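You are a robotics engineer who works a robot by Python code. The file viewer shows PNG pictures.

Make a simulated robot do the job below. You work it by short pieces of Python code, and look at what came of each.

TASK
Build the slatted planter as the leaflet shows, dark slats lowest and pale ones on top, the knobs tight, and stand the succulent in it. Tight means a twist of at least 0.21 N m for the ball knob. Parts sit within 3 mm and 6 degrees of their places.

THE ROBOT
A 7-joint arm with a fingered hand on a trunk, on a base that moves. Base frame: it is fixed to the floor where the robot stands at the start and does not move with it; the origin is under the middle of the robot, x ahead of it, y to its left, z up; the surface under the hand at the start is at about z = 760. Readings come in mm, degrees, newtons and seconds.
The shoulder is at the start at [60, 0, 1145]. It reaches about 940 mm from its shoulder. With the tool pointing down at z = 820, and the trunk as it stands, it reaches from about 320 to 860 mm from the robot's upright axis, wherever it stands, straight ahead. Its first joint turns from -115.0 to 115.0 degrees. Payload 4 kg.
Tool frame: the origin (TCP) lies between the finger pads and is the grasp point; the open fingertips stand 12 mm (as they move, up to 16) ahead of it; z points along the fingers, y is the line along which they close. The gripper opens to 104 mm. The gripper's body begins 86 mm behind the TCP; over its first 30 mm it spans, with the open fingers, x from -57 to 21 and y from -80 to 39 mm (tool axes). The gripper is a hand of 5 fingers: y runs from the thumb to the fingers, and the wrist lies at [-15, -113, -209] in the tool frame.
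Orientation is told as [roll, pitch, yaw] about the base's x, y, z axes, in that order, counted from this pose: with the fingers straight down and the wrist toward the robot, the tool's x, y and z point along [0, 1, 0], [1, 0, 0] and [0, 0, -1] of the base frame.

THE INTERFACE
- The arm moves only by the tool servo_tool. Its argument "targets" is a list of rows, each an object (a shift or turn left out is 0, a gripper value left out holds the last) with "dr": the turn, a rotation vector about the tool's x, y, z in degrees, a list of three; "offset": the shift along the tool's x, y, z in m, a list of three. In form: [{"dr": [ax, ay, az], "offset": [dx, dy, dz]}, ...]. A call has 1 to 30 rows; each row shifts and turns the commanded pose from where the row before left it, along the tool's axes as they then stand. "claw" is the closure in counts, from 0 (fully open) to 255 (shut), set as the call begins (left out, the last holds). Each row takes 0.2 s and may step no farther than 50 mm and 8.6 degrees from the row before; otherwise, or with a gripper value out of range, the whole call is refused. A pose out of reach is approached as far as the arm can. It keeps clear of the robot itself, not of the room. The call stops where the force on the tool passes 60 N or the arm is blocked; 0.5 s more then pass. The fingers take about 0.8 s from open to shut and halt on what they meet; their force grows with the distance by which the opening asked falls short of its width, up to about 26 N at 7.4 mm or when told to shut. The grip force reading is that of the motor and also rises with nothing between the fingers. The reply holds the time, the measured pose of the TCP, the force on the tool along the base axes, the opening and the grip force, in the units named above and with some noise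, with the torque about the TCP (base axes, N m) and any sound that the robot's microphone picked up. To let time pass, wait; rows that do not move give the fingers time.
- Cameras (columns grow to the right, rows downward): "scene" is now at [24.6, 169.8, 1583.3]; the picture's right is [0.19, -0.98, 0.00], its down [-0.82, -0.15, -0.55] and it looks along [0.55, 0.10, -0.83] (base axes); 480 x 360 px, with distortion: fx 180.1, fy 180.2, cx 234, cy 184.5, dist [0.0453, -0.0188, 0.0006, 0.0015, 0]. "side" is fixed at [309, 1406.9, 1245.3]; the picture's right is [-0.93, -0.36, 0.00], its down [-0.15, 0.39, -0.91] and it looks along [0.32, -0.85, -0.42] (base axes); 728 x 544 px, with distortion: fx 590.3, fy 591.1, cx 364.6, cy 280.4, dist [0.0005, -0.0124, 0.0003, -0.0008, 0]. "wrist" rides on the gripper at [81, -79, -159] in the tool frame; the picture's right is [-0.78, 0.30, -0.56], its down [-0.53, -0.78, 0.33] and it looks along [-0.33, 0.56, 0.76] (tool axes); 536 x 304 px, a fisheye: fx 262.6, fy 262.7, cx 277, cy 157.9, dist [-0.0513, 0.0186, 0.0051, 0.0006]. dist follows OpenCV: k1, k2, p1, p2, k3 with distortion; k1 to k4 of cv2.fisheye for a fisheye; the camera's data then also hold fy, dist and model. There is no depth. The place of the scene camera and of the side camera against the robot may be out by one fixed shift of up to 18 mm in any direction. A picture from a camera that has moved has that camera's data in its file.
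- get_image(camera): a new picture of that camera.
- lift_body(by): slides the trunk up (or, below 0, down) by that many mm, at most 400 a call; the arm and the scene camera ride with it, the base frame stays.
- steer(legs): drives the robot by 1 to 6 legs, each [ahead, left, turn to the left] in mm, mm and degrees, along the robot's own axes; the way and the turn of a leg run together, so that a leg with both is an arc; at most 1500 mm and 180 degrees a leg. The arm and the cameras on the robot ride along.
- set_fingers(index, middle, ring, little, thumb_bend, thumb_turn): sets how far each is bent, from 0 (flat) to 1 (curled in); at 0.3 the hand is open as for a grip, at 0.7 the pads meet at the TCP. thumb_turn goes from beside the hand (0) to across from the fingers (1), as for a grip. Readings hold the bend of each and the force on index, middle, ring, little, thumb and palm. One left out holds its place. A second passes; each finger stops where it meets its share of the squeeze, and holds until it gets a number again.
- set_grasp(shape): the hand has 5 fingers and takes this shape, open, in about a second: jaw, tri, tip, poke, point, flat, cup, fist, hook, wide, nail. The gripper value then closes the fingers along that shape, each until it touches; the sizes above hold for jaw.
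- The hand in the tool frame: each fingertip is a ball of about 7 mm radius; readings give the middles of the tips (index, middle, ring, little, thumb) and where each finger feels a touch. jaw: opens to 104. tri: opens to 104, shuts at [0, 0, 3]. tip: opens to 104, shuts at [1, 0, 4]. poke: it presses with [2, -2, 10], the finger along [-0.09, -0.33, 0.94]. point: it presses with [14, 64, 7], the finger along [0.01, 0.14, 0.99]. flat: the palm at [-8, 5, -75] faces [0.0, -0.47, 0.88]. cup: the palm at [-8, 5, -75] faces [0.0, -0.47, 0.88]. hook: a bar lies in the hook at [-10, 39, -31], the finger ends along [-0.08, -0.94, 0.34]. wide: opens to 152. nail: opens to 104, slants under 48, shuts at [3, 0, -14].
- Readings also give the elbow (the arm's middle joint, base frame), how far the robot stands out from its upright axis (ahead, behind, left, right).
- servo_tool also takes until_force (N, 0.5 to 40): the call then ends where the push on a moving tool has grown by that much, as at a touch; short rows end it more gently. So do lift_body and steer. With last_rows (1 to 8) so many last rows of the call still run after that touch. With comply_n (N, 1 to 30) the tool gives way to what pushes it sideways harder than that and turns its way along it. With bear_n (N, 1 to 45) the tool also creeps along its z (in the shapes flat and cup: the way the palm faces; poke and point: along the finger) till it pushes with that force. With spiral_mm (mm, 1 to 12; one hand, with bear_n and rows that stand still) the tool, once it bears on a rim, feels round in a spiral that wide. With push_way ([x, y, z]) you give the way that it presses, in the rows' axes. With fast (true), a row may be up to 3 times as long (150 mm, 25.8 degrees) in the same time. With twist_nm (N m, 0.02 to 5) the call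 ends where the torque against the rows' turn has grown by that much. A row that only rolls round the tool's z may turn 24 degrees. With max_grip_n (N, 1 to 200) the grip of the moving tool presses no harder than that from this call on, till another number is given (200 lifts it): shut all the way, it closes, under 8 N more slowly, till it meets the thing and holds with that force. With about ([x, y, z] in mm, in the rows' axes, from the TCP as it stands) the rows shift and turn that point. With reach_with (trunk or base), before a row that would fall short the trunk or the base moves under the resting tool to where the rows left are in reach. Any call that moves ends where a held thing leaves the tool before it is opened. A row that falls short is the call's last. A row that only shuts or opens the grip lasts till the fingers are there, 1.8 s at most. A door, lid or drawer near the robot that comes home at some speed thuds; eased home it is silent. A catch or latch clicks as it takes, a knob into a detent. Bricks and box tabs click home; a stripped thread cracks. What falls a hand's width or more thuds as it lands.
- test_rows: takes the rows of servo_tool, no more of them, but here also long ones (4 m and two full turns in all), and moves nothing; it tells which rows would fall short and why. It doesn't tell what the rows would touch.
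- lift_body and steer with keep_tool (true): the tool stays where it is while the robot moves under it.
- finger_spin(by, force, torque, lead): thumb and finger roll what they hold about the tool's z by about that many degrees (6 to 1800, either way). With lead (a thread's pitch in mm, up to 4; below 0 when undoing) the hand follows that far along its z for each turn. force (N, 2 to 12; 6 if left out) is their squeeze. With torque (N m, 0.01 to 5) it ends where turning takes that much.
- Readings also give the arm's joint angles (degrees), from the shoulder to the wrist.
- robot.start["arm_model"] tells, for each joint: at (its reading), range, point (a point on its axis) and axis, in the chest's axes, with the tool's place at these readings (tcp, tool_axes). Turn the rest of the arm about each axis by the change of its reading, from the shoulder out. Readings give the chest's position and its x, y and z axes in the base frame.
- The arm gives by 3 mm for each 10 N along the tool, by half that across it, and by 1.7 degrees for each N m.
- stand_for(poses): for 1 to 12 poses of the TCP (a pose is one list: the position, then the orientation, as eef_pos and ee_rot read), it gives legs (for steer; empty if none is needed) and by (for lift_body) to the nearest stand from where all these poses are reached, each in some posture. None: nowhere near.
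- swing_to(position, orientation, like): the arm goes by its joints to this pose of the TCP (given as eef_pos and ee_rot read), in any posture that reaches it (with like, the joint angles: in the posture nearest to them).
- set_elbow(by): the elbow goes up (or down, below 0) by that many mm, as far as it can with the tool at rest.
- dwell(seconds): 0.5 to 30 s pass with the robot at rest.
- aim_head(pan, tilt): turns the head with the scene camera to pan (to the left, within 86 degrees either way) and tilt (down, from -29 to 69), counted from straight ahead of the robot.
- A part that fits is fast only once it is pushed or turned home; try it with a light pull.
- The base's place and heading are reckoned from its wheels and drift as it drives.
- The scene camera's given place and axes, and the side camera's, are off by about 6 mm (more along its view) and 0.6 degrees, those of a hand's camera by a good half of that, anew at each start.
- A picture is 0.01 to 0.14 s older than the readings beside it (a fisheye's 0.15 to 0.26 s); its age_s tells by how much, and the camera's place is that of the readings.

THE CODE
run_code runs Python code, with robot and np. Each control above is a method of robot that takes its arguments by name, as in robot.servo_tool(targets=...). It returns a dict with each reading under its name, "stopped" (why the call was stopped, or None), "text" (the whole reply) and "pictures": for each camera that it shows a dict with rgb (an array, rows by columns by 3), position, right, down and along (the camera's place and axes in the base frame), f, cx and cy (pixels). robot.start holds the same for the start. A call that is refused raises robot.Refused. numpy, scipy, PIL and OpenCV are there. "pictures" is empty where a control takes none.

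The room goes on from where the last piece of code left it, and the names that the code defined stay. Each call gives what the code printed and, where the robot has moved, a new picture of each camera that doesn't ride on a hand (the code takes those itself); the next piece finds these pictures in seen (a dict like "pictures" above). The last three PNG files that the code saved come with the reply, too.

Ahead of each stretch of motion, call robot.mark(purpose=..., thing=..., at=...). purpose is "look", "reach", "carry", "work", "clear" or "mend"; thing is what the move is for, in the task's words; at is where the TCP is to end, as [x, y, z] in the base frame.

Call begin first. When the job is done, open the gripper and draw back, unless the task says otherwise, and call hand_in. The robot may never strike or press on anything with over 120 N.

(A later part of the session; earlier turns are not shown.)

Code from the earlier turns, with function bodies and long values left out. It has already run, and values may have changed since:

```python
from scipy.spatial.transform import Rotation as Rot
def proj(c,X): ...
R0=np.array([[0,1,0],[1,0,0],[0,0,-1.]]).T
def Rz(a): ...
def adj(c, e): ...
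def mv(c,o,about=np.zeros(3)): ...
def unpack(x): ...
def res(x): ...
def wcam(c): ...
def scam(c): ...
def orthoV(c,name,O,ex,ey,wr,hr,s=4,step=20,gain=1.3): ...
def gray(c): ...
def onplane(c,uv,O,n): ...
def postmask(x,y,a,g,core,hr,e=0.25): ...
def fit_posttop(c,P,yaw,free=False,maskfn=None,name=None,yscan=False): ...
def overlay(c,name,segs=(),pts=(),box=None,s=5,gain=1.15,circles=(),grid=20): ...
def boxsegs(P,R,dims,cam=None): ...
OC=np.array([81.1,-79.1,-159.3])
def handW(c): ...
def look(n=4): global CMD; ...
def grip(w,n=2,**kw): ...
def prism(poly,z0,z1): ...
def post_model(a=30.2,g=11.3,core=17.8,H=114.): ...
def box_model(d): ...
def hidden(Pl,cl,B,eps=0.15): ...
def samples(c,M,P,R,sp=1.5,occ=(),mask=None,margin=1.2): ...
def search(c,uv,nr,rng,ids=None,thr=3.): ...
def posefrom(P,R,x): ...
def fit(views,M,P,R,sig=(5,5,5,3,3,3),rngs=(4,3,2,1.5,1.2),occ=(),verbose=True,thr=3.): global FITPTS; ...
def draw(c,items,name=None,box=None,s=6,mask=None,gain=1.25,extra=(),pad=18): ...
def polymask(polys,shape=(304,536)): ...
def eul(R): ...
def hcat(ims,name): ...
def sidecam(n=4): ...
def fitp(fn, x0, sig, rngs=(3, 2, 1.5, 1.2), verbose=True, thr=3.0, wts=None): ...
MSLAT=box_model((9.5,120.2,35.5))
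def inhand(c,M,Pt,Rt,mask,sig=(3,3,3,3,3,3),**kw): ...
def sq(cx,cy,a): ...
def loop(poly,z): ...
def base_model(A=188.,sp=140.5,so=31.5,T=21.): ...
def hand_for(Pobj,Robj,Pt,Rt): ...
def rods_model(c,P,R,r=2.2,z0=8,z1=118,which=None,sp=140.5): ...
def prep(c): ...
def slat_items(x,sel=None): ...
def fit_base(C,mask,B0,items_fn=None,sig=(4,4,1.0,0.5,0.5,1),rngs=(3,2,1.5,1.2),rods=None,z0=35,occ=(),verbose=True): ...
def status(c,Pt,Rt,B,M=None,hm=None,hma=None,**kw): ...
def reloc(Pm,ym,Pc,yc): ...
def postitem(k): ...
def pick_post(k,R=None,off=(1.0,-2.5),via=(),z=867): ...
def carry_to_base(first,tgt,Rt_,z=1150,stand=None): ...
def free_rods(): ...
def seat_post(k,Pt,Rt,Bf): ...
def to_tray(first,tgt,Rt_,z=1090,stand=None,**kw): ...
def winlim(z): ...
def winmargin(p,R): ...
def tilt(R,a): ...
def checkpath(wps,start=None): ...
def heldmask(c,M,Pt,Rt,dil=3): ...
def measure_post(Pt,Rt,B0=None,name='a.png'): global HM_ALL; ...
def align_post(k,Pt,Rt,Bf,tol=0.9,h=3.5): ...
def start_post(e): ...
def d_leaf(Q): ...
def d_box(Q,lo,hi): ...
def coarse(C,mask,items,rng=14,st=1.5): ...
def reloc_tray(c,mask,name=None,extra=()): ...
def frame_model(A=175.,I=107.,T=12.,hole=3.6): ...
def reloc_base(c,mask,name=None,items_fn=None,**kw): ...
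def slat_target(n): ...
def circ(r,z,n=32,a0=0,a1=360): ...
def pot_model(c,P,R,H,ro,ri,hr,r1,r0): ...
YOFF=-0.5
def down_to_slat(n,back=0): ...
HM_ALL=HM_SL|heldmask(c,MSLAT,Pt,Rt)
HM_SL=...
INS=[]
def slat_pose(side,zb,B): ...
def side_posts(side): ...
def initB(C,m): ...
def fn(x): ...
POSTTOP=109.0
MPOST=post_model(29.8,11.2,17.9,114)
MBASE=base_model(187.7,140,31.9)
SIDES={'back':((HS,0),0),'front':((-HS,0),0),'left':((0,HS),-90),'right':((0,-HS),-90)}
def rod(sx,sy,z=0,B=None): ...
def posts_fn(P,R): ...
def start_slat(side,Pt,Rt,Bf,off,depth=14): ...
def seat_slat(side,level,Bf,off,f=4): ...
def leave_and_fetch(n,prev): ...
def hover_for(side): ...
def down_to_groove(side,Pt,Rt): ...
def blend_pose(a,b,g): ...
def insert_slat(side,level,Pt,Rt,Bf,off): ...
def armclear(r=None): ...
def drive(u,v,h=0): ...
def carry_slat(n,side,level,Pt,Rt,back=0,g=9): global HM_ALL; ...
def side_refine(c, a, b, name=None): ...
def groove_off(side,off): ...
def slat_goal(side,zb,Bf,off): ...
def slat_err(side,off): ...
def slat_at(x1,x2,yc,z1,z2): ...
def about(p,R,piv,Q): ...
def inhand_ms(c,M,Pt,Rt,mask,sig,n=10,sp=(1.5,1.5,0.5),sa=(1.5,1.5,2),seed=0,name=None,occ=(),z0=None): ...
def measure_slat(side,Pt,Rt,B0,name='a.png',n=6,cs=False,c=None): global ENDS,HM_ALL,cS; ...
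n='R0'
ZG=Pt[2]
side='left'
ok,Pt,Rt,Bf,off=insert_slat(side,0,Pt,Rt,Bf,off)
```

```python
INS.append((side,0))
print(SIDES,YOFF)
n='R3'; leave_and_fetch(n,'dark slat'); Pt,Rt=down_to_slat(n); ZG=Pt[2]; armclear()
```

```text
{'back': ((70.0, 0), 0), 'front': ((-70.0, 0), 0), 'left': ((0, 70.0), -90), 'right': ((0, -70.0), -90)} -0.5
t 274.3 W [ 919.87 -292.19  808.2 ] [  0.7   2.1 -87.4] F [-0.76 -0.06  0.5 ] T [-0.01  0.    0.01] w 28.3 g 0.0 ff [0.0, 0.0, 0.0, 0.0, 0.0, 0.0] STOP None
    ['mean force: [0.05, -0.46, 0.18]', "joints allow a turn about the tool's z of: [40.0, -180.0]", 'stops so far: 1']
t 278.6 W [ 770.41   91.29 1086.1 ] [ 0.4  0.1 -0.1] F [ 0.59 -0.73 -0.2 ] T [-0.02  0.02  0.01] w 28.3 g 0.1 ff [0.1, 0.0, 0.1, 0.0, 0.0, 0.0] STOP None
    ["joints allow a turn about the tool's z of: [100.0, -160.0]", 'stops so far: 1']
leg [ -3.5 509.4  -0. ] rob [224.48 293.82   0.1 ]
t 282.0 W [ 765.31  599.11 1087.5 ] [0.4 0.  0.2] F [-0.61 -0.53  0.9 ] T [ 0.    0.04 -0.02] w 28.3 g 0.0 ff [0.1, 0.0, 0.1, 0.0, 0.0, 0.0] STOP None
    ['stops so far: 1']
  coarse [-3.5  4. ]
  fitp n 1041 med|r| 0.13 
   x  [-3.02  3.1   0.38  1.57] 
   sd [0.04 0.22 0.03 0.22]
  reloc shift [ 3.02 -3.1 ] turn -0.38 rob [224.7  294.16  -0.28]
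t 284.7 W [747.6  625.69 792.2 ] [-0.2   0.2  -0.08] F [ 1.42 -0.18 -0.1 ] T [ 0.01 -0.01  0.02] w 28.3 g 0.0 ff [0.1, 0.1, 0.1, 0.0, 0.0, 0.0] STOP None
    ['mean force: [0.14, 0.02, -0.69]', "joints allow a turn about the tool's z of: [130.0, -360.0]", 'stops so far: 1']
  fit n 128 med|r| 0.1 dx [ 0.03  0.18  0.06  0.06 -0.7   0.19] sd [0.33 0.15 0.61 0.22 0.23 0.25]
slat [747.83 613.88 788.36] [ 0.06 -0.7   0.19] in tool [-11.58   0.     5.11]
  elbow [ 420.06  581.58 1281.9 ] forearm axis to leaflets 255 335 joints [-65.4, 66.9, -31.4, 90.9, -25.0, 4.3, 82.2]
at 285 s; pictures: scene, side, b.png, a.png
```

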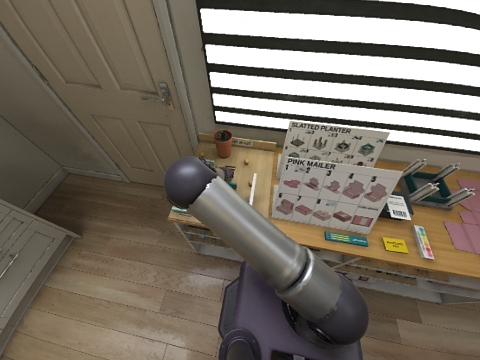

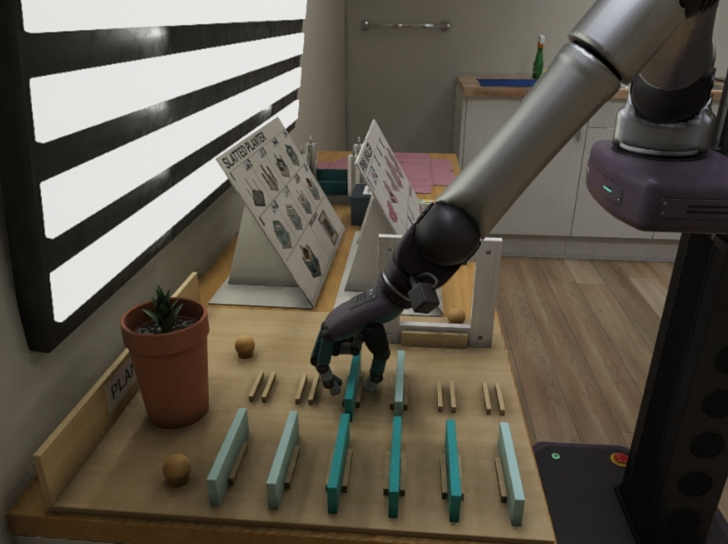

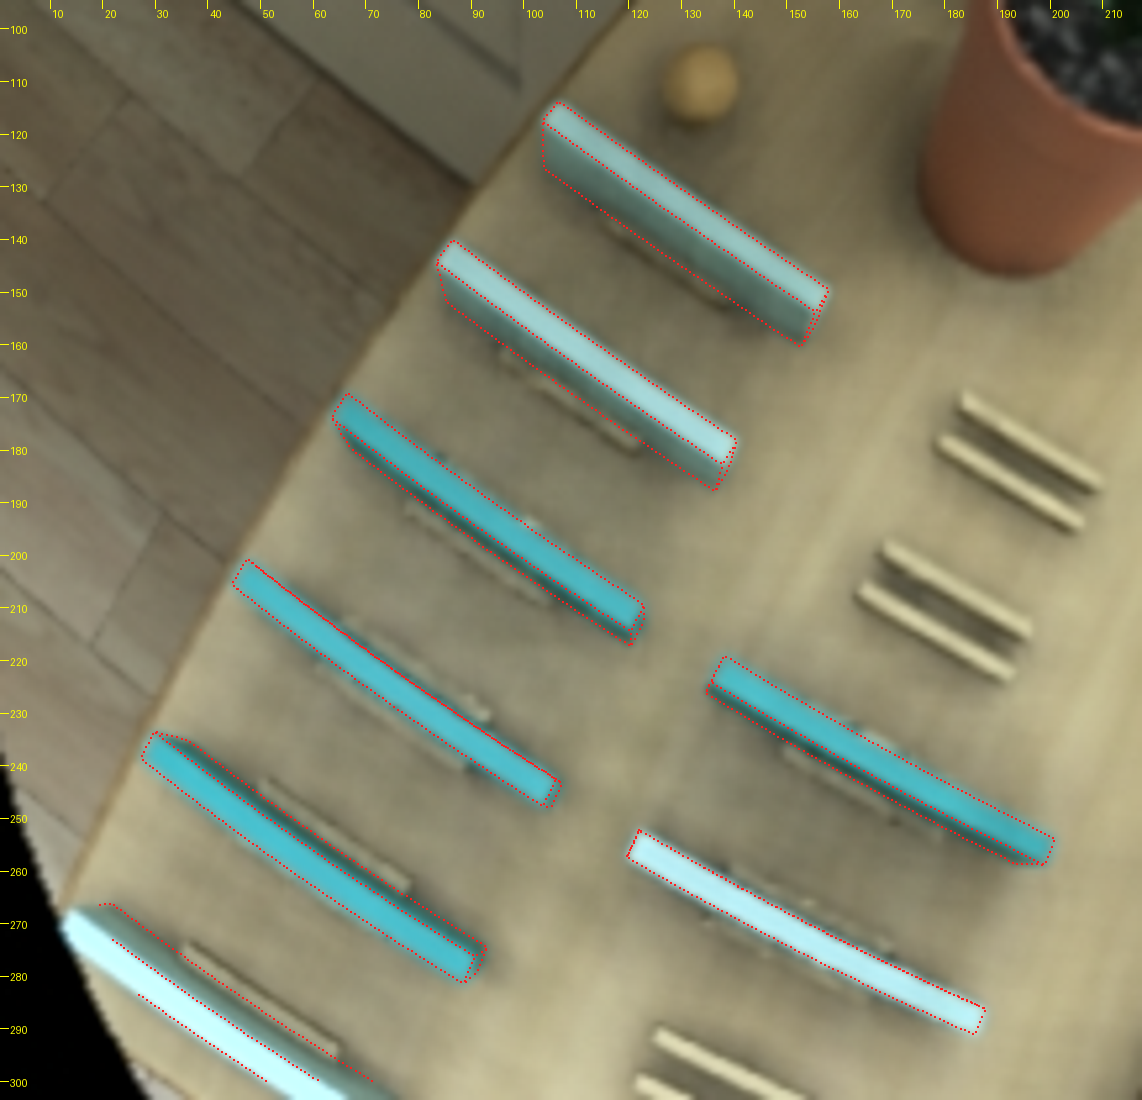

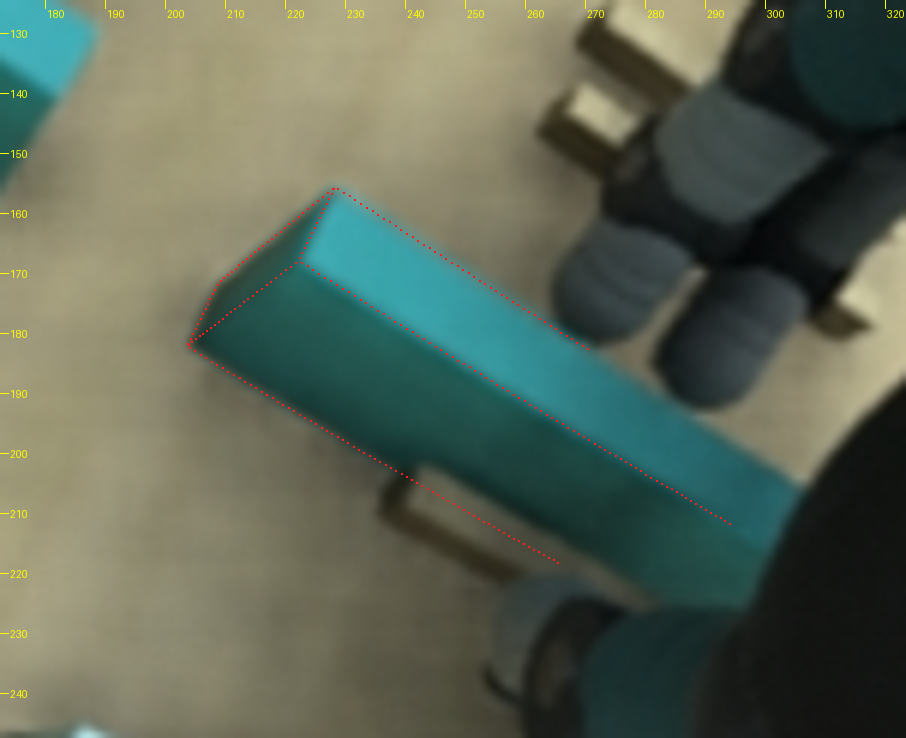

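```python
side='back'; level=1
Pt,Rt=carry_slat(n,side,level,Pt,Rt)
Pt,Rt,Bf,off=down_to_groove(side,Pt,Rt); armclear()
```

```text
t 286.8 W [747.83 626.04 792.2 ] [-0.1   0.1  -0.18] F [ 0.81  1.1  -0.3 ] T [ 0.01 -0.01  0.02] w 4.4 g 9.3 ff [5.4, 4.1, 0.0, 0.0, 8.8, 0.0] STOP None
    ['mean force: [0.42, 0.05, -0.09]', 'touch: [[8.6, 3.7, 3.3], [-9.0, 4.2, 4.1], -, -, [-0.5, -5.8, 3.3]]', "joints allow a turn about the tool's z of: [130.0, -360.0]", 'stops so far: 1']
t 291.2 W [ 928.98   90.59 1089.7 ] [ 0.1  -0.1   0.02] F [ 0.05 -0.76 -0.2 ] T [-0.01  0.03 -0.01] w 4.6 g 9.1 ff [4.6, 3.9, 0.0, 0.1, 8.6, 0.1] STOP None
    ['touch: [[8.9, 4.8, 4.9], [-9.3, 4.9, 4.2], -, -, [0.6, -5.4, 2.8]]', "joints allow a turn about the tool's z of: [110.0, -60.0]", 'stops so far: 1']
leg [   1.4 -444.2    0.3] rob [ 227.23 -144.69    0.82]
t 293.9 W [ 932.98 -340.73 1089.  ] [ 0.   -0.2   0.52] F [0.13 0.38 0.2 ] T [ 0.01 -0.    0.  ] w 4.4 g 9.0 ff [5.3, 4.1, 0.1, 0.0, 9.3, 0.1] STOP None
    ['touch: [[8.7, 5.4, 4.9], [-9.2, 4.7, 3.9], -, -, [-0.6, -5.5, 3.0]]', 'stops so far: 1']
  elbow [ 495.02 -261.99 1399.6 ] forearm axis to leaflets 404 397 joints [29.7, 42.6, 13.8, 65.5, 6.6, 38.0, -26.3]
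  ms score 118.7 of 160
inhand [-12.16   0.18   4.28] [1.23 1.15 0.6 ]
  coarse [0. 6.]
  fitp n 857 med|r| 0.21 
   x  [-0.26  0.73  0.14 -0.02 -0.01 -0.06] 
   sd [0.11 0.1  0.33 0.04 0.05 0.05]
  reloc shift [ 0.26 -6.73] turn 0.06 rob [ 227.42 -152.31    0.88]
t 296.9 W [ 974.72 -350.24  919.9 ] [-1.   -1.   -0.42] F [-0.48 -0.47 -1.5 ] T [-0.01  0.07  0.01] w 4.5 g 9.8 ff [4.5, 4.6, 0.1, 0.1, 9.2, 0.1] STOP None
    ['mean force: [0.23, -0.03, -0.29]', 'touch: [[7.6, 4.3, 3.6], [-7.6, 3.3, 3.4], -, -, [0.3, -5.5, 2.9]]', "joints allow a turn about the tool's z of: [100.0, -50.0]", 'stops so far: 1']
  ms score 132.1 of 164
inhand [-12.14  -0.02   4.17] [-0.5  -0.35 -0.09] | base [ 905.54 -363.49  784.52] [-0.02 -0.04  0.05] 
 ends [  0.76  60.38 113.12] [ -0.47 -59.77 116.56] rot [-1.64 -1.23 -0.55] 
 posts [(array([-0.05, -0.11]), -1.0), (array([ 0.2 , -0.18]), 0.5)]
  elbow [ 564.36 -293.39 1311.6 ] forearm axis to leaflets 320 308 joints [26.8, 61.4, 12.8, 61.1, 5.1, 22.3, -27.8]
at 297 s; pictures: scene, side, b.png, c.png, a.png
```

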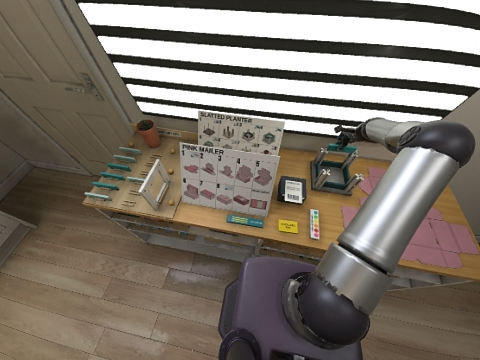

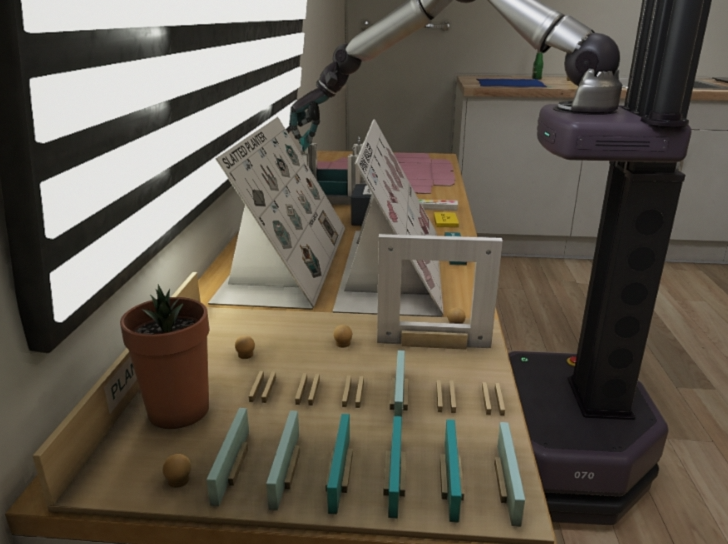

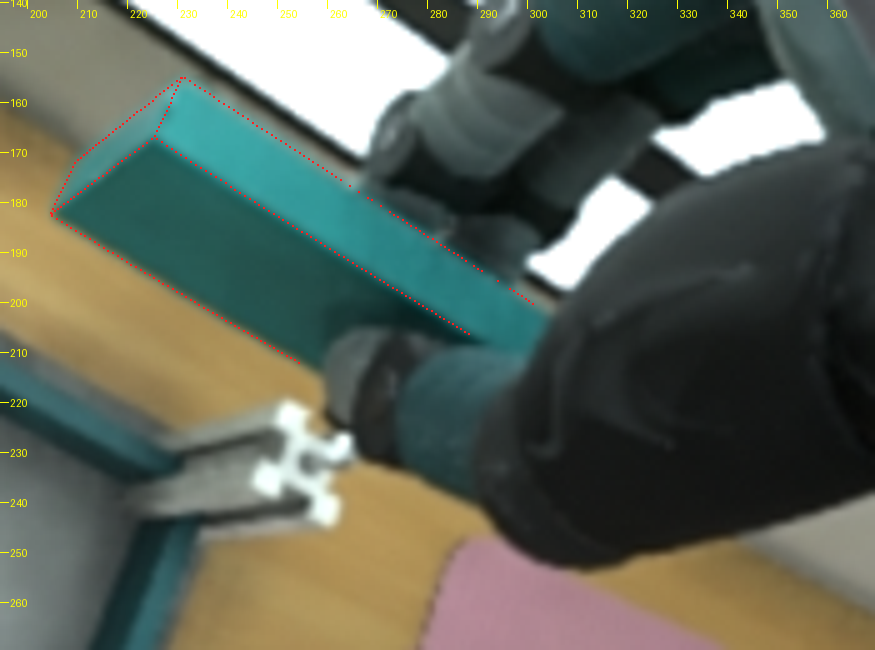

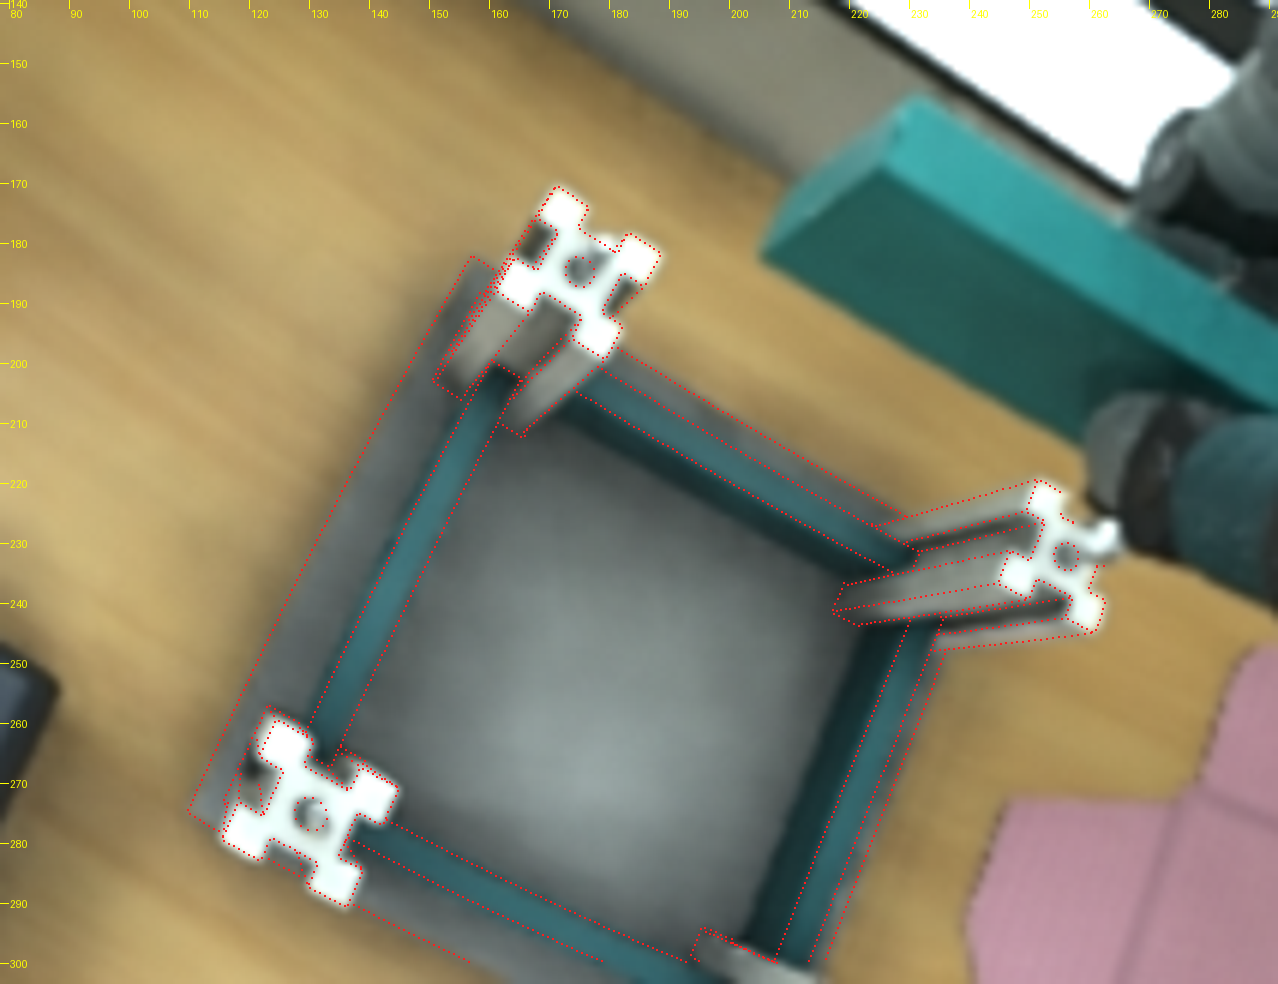

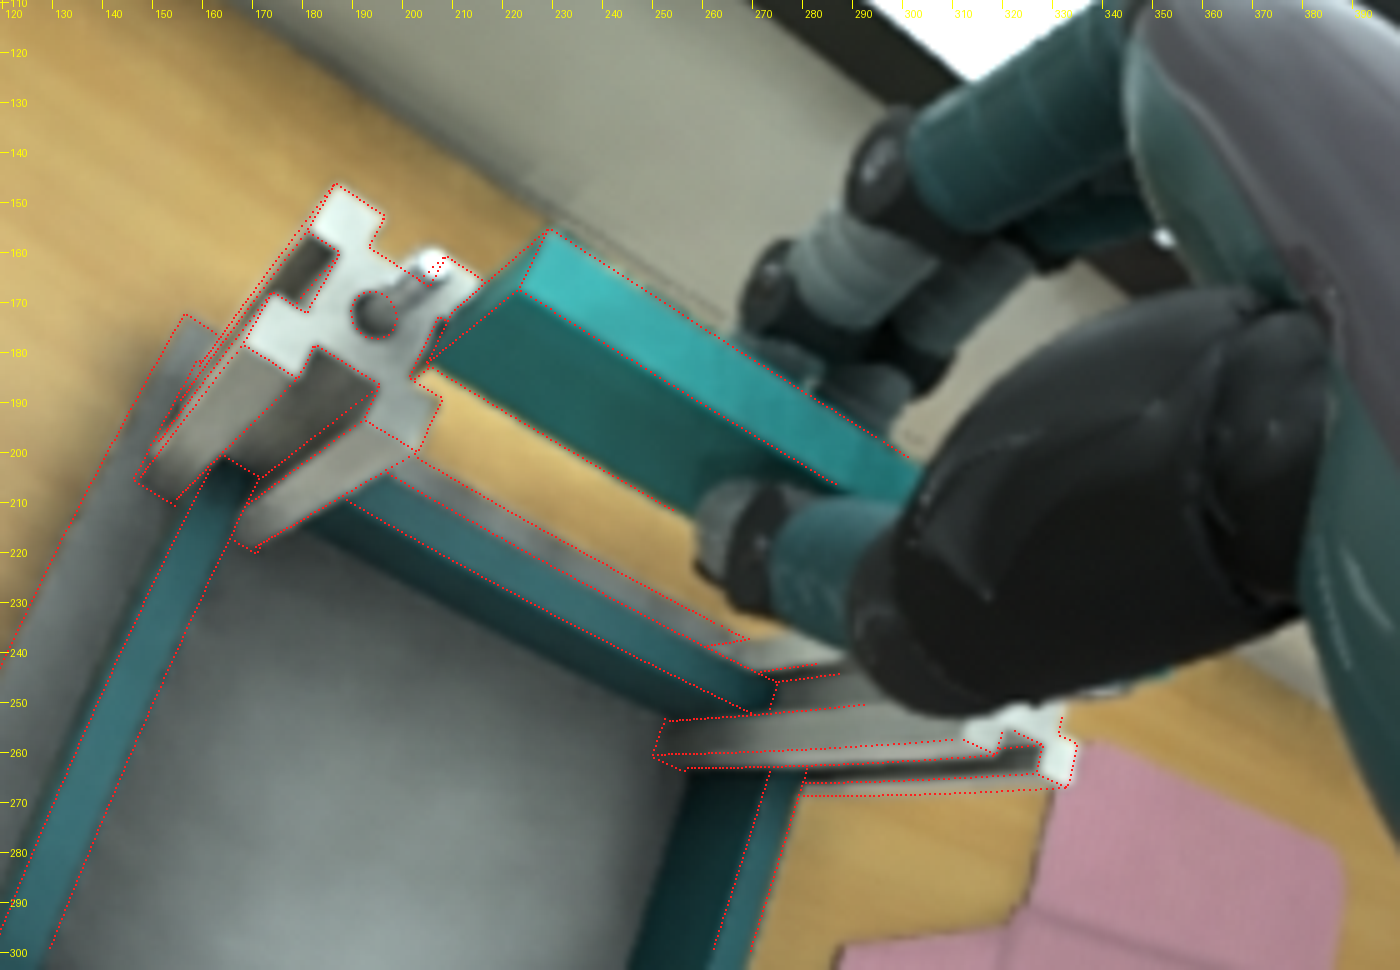

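```python
ok,Pt,Rt,Bf,off=insert_slat(side,level,Pt,Rt,Bf,off); print(ok); armclear()
```

```text
err 0.99 0.46
t 299.1 W [ 973.84 -351.84  904.1 ] [-0.3   0.    0.08] F [ 0.36 -1.08 -0.9 ] T [ 0.01 -0.03 -0.01] w 4.0 g 8.7 ff [4.7, 3.8, 0.0, 0.1, 8.4, 0.1] STOP None
    ['touch: [[8.2, 5.5, 3.7], [-8.7, 5.1, 4.6], -, -, [0.2, -5.3, 3.4]]', "joints allow a turn about the tool's z of: [100.0, -50.0]", 'stops so far: 1']
  ms score 119.9 of 145
inhand [-12.    -0.01   3.85] [-0.5   0.63  0.27] | base [ 906.42 -364.12  784.09] [-0.16 -0.17  0.13] 
 ends [-0.39 60.48 97.81] [  0.21 -59.71  99.  ] rot [-0.57  0.57  0.28] 
 posts [(array([-0.06, -0.04]), -0.5), (array([ 0.14, -0.23]), 0.1)]
t 302.6 W [ 975.99 -351.75  842.6 ] [-0.3   0.    0.08] F [0.92 0.21 0.7 ] T [ 0.03 -0.    0.02] w 5.6 g 8.8 ff [5.2, 3.9, 0.0, 0.0, 8.8, 0.0] STOP stopped in row 13: the force on the tool changed by as much as was asked; the commanded pose now lies on the row's line, as far along as the tool got
    ['touch: [[7.9, 3.8, 3.6], [-9.2, 4.3, 4.4], -, -, [0.0, -5.7, 2.8]]', "joints allow a turn about the tool's z of: [90.0, -50.0]", 'stops so far: 1', "stopped in row 13: the force on the tool changed by as much as was asked; the commanded pose now lies on the row's line, as far along as the tool got"]
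slat bottom over plate 36.9 wanted 36.0
True
  elbow [ 583.39 -307.76 1259.  ] forearm axis to leaflets 302 294 joints [27.8, 70.9, 14.9, 57.0, 4.8, 18.6, -30.8]
at 303 s; pictures: scene, side, a.png
```

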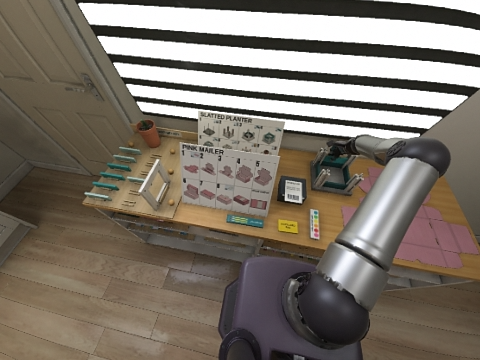

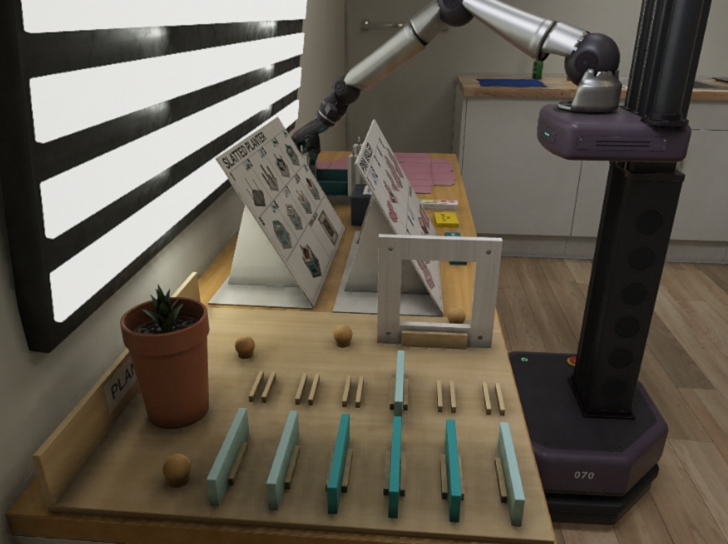

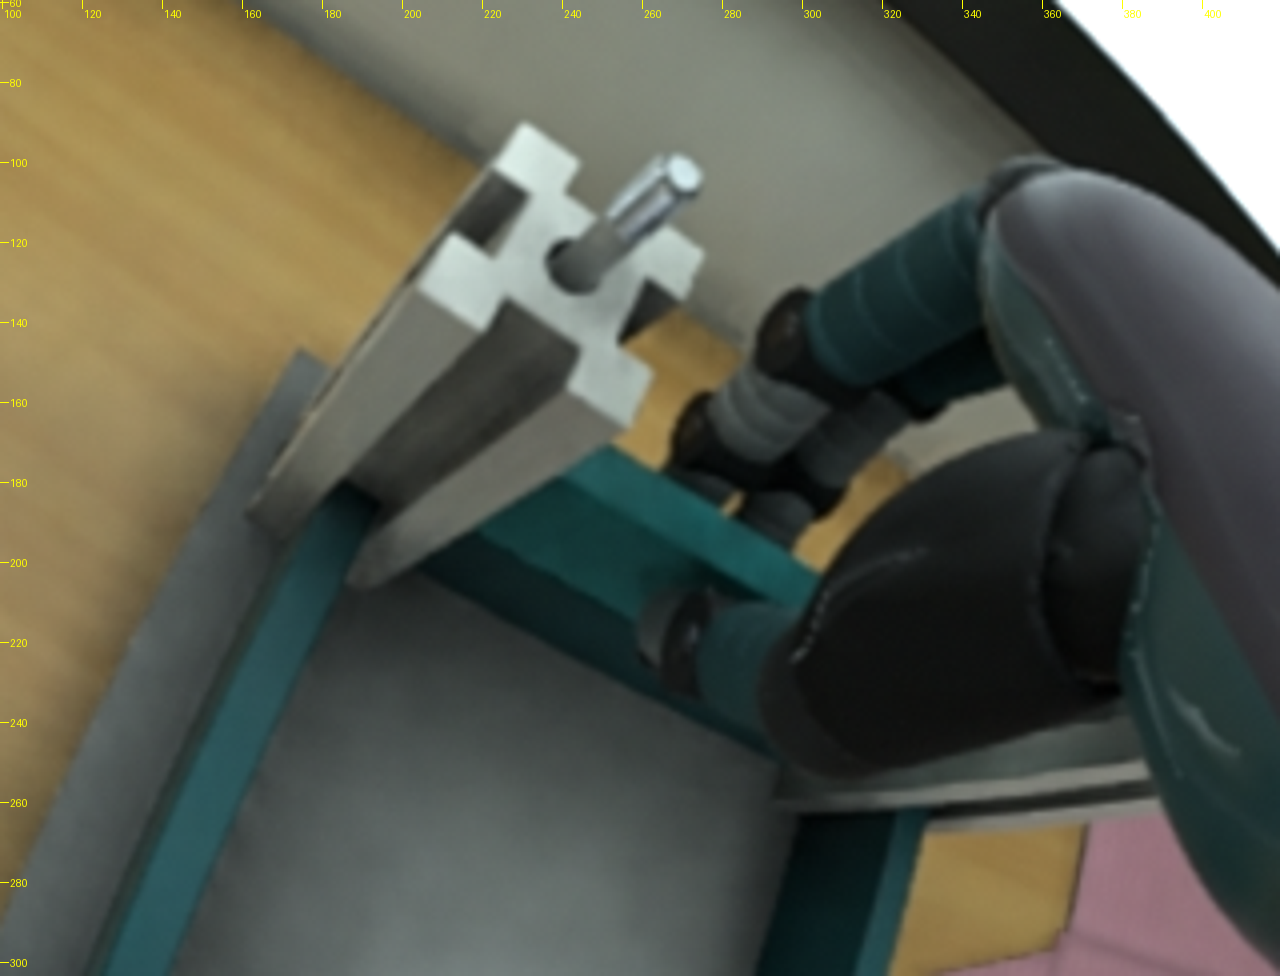

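```python
INS.append((side,level))
STT=(225,380)
n='L3'; leave_and_fetch(n,'mid slat'); Pt,Rt=down_to_slat(n); ZG=Pt[2]; armclear()
```

```text
t 304.1 W [ 975.84 -351.59  842.6 ] [-0.3   0.    0.08] F [0.8  0.46 0.  ] T [ 0.04  0.01 -0.02] w 29.5 g 0.1 ff [0.1, 0.0, 0.0, 0.1, 0.1, 0.0] STOP None
    ['mean force: [0.0, -0.16, 0.08]', "joints allow a turn about the tool's z of: [90.0, -50.0]", 'stops so far: 1']
t 309.1 W [ 767.75  214.99 1082.2 ] [ 0.    0.1  -0.12] F [-0.69  0.45 -0.8 ] T [ 0.01 -0.01 -0.01] w 29.5 g 0.0 ff [0.0, 0.0, 0.0, 0.0, 0.1, 0.0] STOP None
    ["joints allow a turn about the tool's z of: [90.0, -150.0]", 'stops so far: 1']
leg [  1.7 532.4  -0.9] rob [224.59 377.55  -0.42]
t 312.4 W [ 771.67  741.44 1083.6 ] [ 0.    0.1  -0.62] F [-0.37  0.45  0.8 ] T [-0.   -0.01  0.  ] w 29.5 g 0.0 ff [0.0, 0.0, 0.1, 0.0, 0.0, 0.1] STOP None
    ['stops so far: 1']
  coarse [-6.5  2.5]
  fitp n 601 med|r| 0.13 
   x  [-5.39  1.6   0.47  1.54] 
   sd [0.12 0.22 0.07 0.32]
  reloc shift [ 5.39 -1.6 ] turn -0.47 rob [227.43 379.99  -0.89]
t 315.2 W [747.61 775.43 794.1 ] [-0.1  -0.3  -0.09] F [ 0.71  0.49 -0.2 ] T [ 0.01  0.02 -0.01] w 29.5 g 0.0 ff [0.0, 0.0, 0.0, 0.0, 0.0, 0.1] STOP None
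    ['mean force: [0.36, -0.38, -0.25]', "joints allow a turn about the tool's z of: [100.0, -160.0]", 'stops so far: 1']
  fit n 134 med|r| 0.17 dx [ 0.12 -0.17  0.29  0.14 -0.66  0.41] sd [0.37 0.15 0.62 0.23 0.24 0.3 ]
slat [748.92 764.23 788.59] [ 0.14 -0.66  0.41] in tool [-10.83  -0.07   5.3 ]
  elbow [ 419.15  678.54 1271.5 ] forearm axis to leaflets 396 460 joints [-67.5, 69.0, -28.7, 81.6, -23.6, 13.2, 82.8]
at 315 s; pictures: scene, side, b.png, a.png
```

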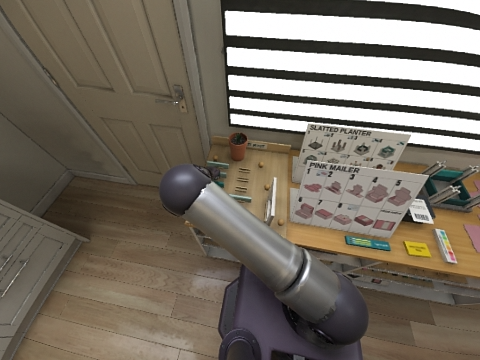

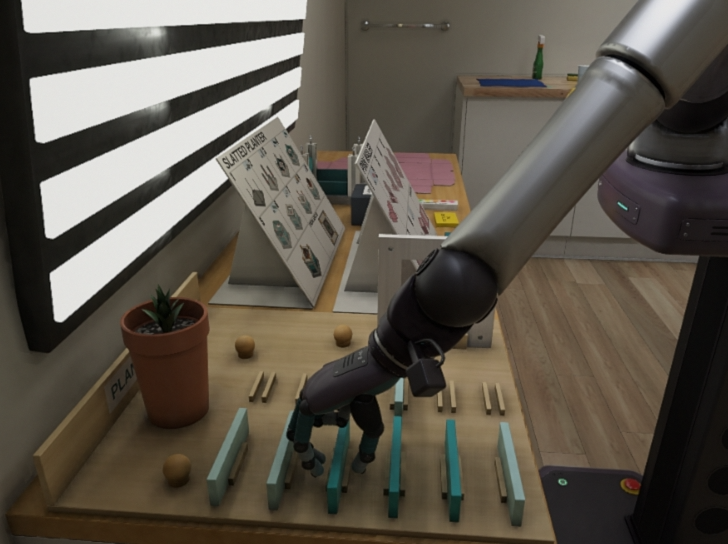

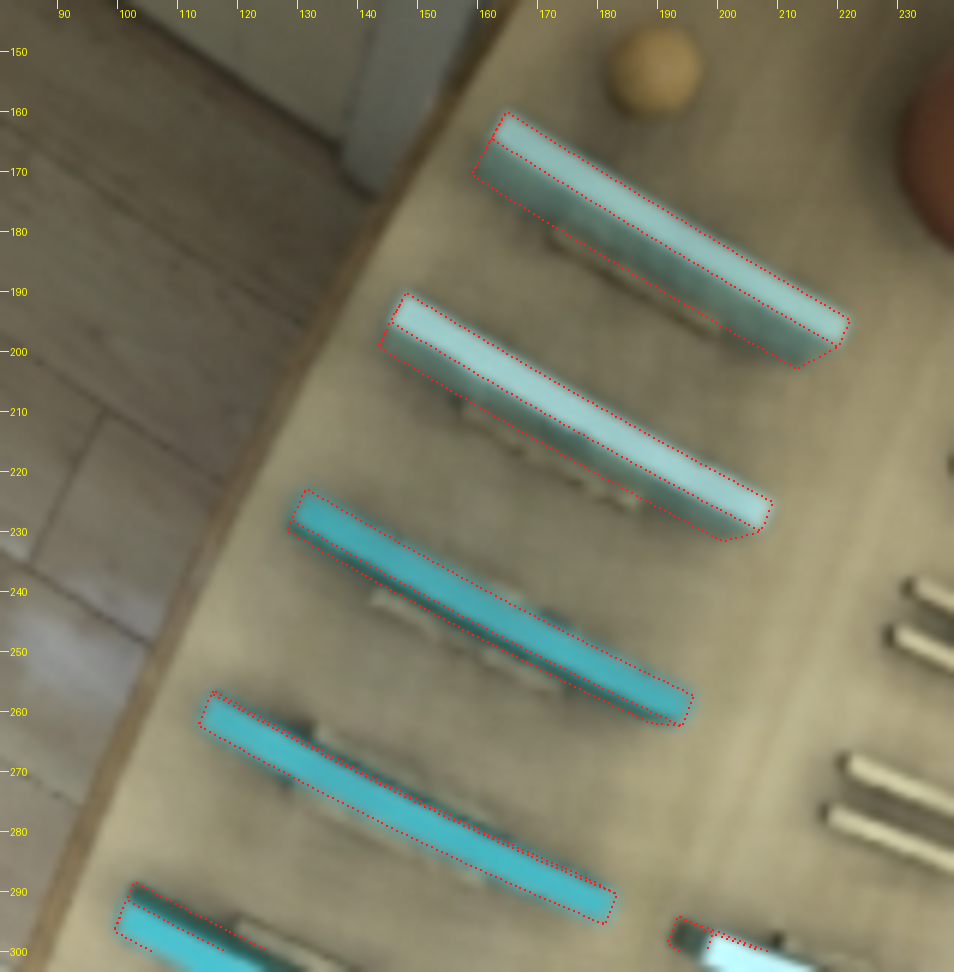

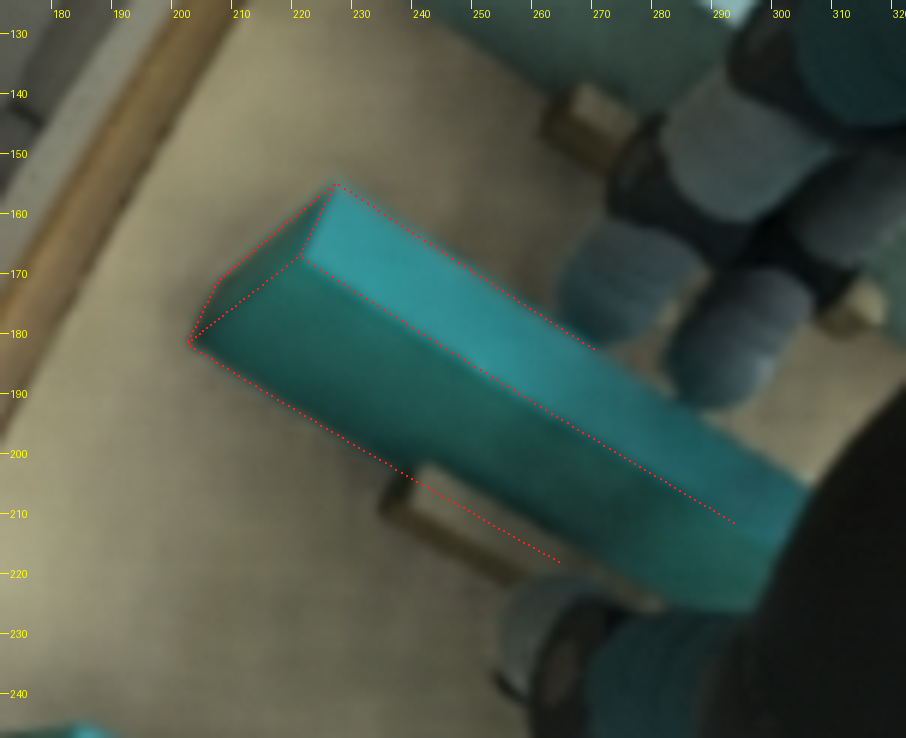

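```python
side='front'; level=1
Pt,Rt=carry_slat(n,side,level,Pt,Rt)
Pt,Rt,Bf,off=down_to_groove(side,Pt,Rt); armclear()
```

```text
t 317.1 W [747.73 775.17 793.9 ] [-0.2  -0.3  -0.09] F [ 0.45  0.37 -0.9 ] T [ 0.02 -0.02  0.01] w 6.9 g 8.8 ff [3.9, 4.8, 0.0, 0.1, 8.6, 0.0] STOP None
    ['mean force: [0.08, 0.19, 0.2]', 'touch: [[8.3, 4.4, 2.6], [-9.1, 4.7, 4.3], -, -, [-0.6, -6.0, 3.1]]', "joints allow a turn about the tool's z of: [100.0, -160.0]", 'stops so far: 1']
t 322.0 W [ 836.87  176.1  1087.1 ] [0.4  0.4  0.01] F [ 0.6  -0.11 -0.5 ] T [-0.01  0.04  0.02] w 6.1 g 9.3 ff [4.1, 4.6, 0.1, 0.0, 8.8, 0.1] STOP None
    ['touch: [[8.6, 3.9, 3.3], [-9.0, 3.4, 4.6], -, -, [-0.7, -5.6, 2.9]]', "joints allow a turn about the tool's z of: [150.0, -100.0]", 'stops so far: 1']
leg [   1.8 -530.1    0.9] rob [ 228.35 -140.04    0.51]
t 325.1 W [ 841.61 -330.85 1086.  ] [0.4  0.3  1.21] F [ 0.44  0.05 -0.4 ] T [ 0.01  0.03 -0.01] w 6.4 g 8.6 ff [3.9, 4.9, 0.1, 0.0, 8.7, 0.0] STOP None
    ['touch: [[7.7, 5.4, 3.9], [-9.5, 3.3, 3.6], -, -, [-0.7, -6.1, 3.4]]', 'stops so far: 1']
  elbow [ 436.7  -238.08 1448.4 ] forearm axis to leaflets 397 407 joints [33.5, 29.3, 10.3, 87.1, 20.5, 32.3, -40.7]
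  ms score 110.4 of 168
inhand [-11.52  -0.03   5.94] [ 1.35  1.01 -1.37]
  coarse [0. 6.]
  fitp n 833 med|r| 0.25 
   x  [-0.19  0.56  0.74  0.02  0.01  0.15] 
   sd [0.11 0.1  0.34 0.04 0.05 0.05]
  reloc shift [ 0.19 -6.56] turn -0.15 rob [ 229.15 -145.      0.36]
t 327.4 W [ 833.95 -351.83  922.5 ] [-1.3  -1.    1.46] F [ 0.29  0.21 -0.3 ] T [ 0.01  0.01 -0.02] w 6.4 g 9.1 ff [3.9, 4.8, 0.1, 0.1, 8.7, 0.0] STOP None
    ['mean force: [0.1, -0.32, -0.83]', 'touch: [[7.2, 5.6, 4.1], [-8.4, 3.9, 3.6], -, -, [-1.1, -6.4, 3.2]]', "joints allow a turn about the tool's z of: [200.0, -160.0]", 'stops so far: 1']
  ms score 137.7 of 168
inhand [-11.29  -1.12   4.06] [ 0.96  0.77 -1.88] | base [ 906.13 -363.27  784.04] [-0.2  -0.05 -0.06] 
 ends [ -1.    59.96 116.1 ] [ -1.89 -60.24 116.59] rot [-0.23 -0.36 -0.42] 
 posts [(array([ 0.03, -0.01]), 0.1), (array([ 0.22, -0.01]), 2.5)]
  elbow [ 477.52 -319.34 1385.9 ] forearm axis to leaflets 322 340 joints [43.5, 46.7, 21.9, 94.3, 23.2, 8.5, -56.2]
at 327 s; pictures: scene, side, b.png, c.png, a.png
```

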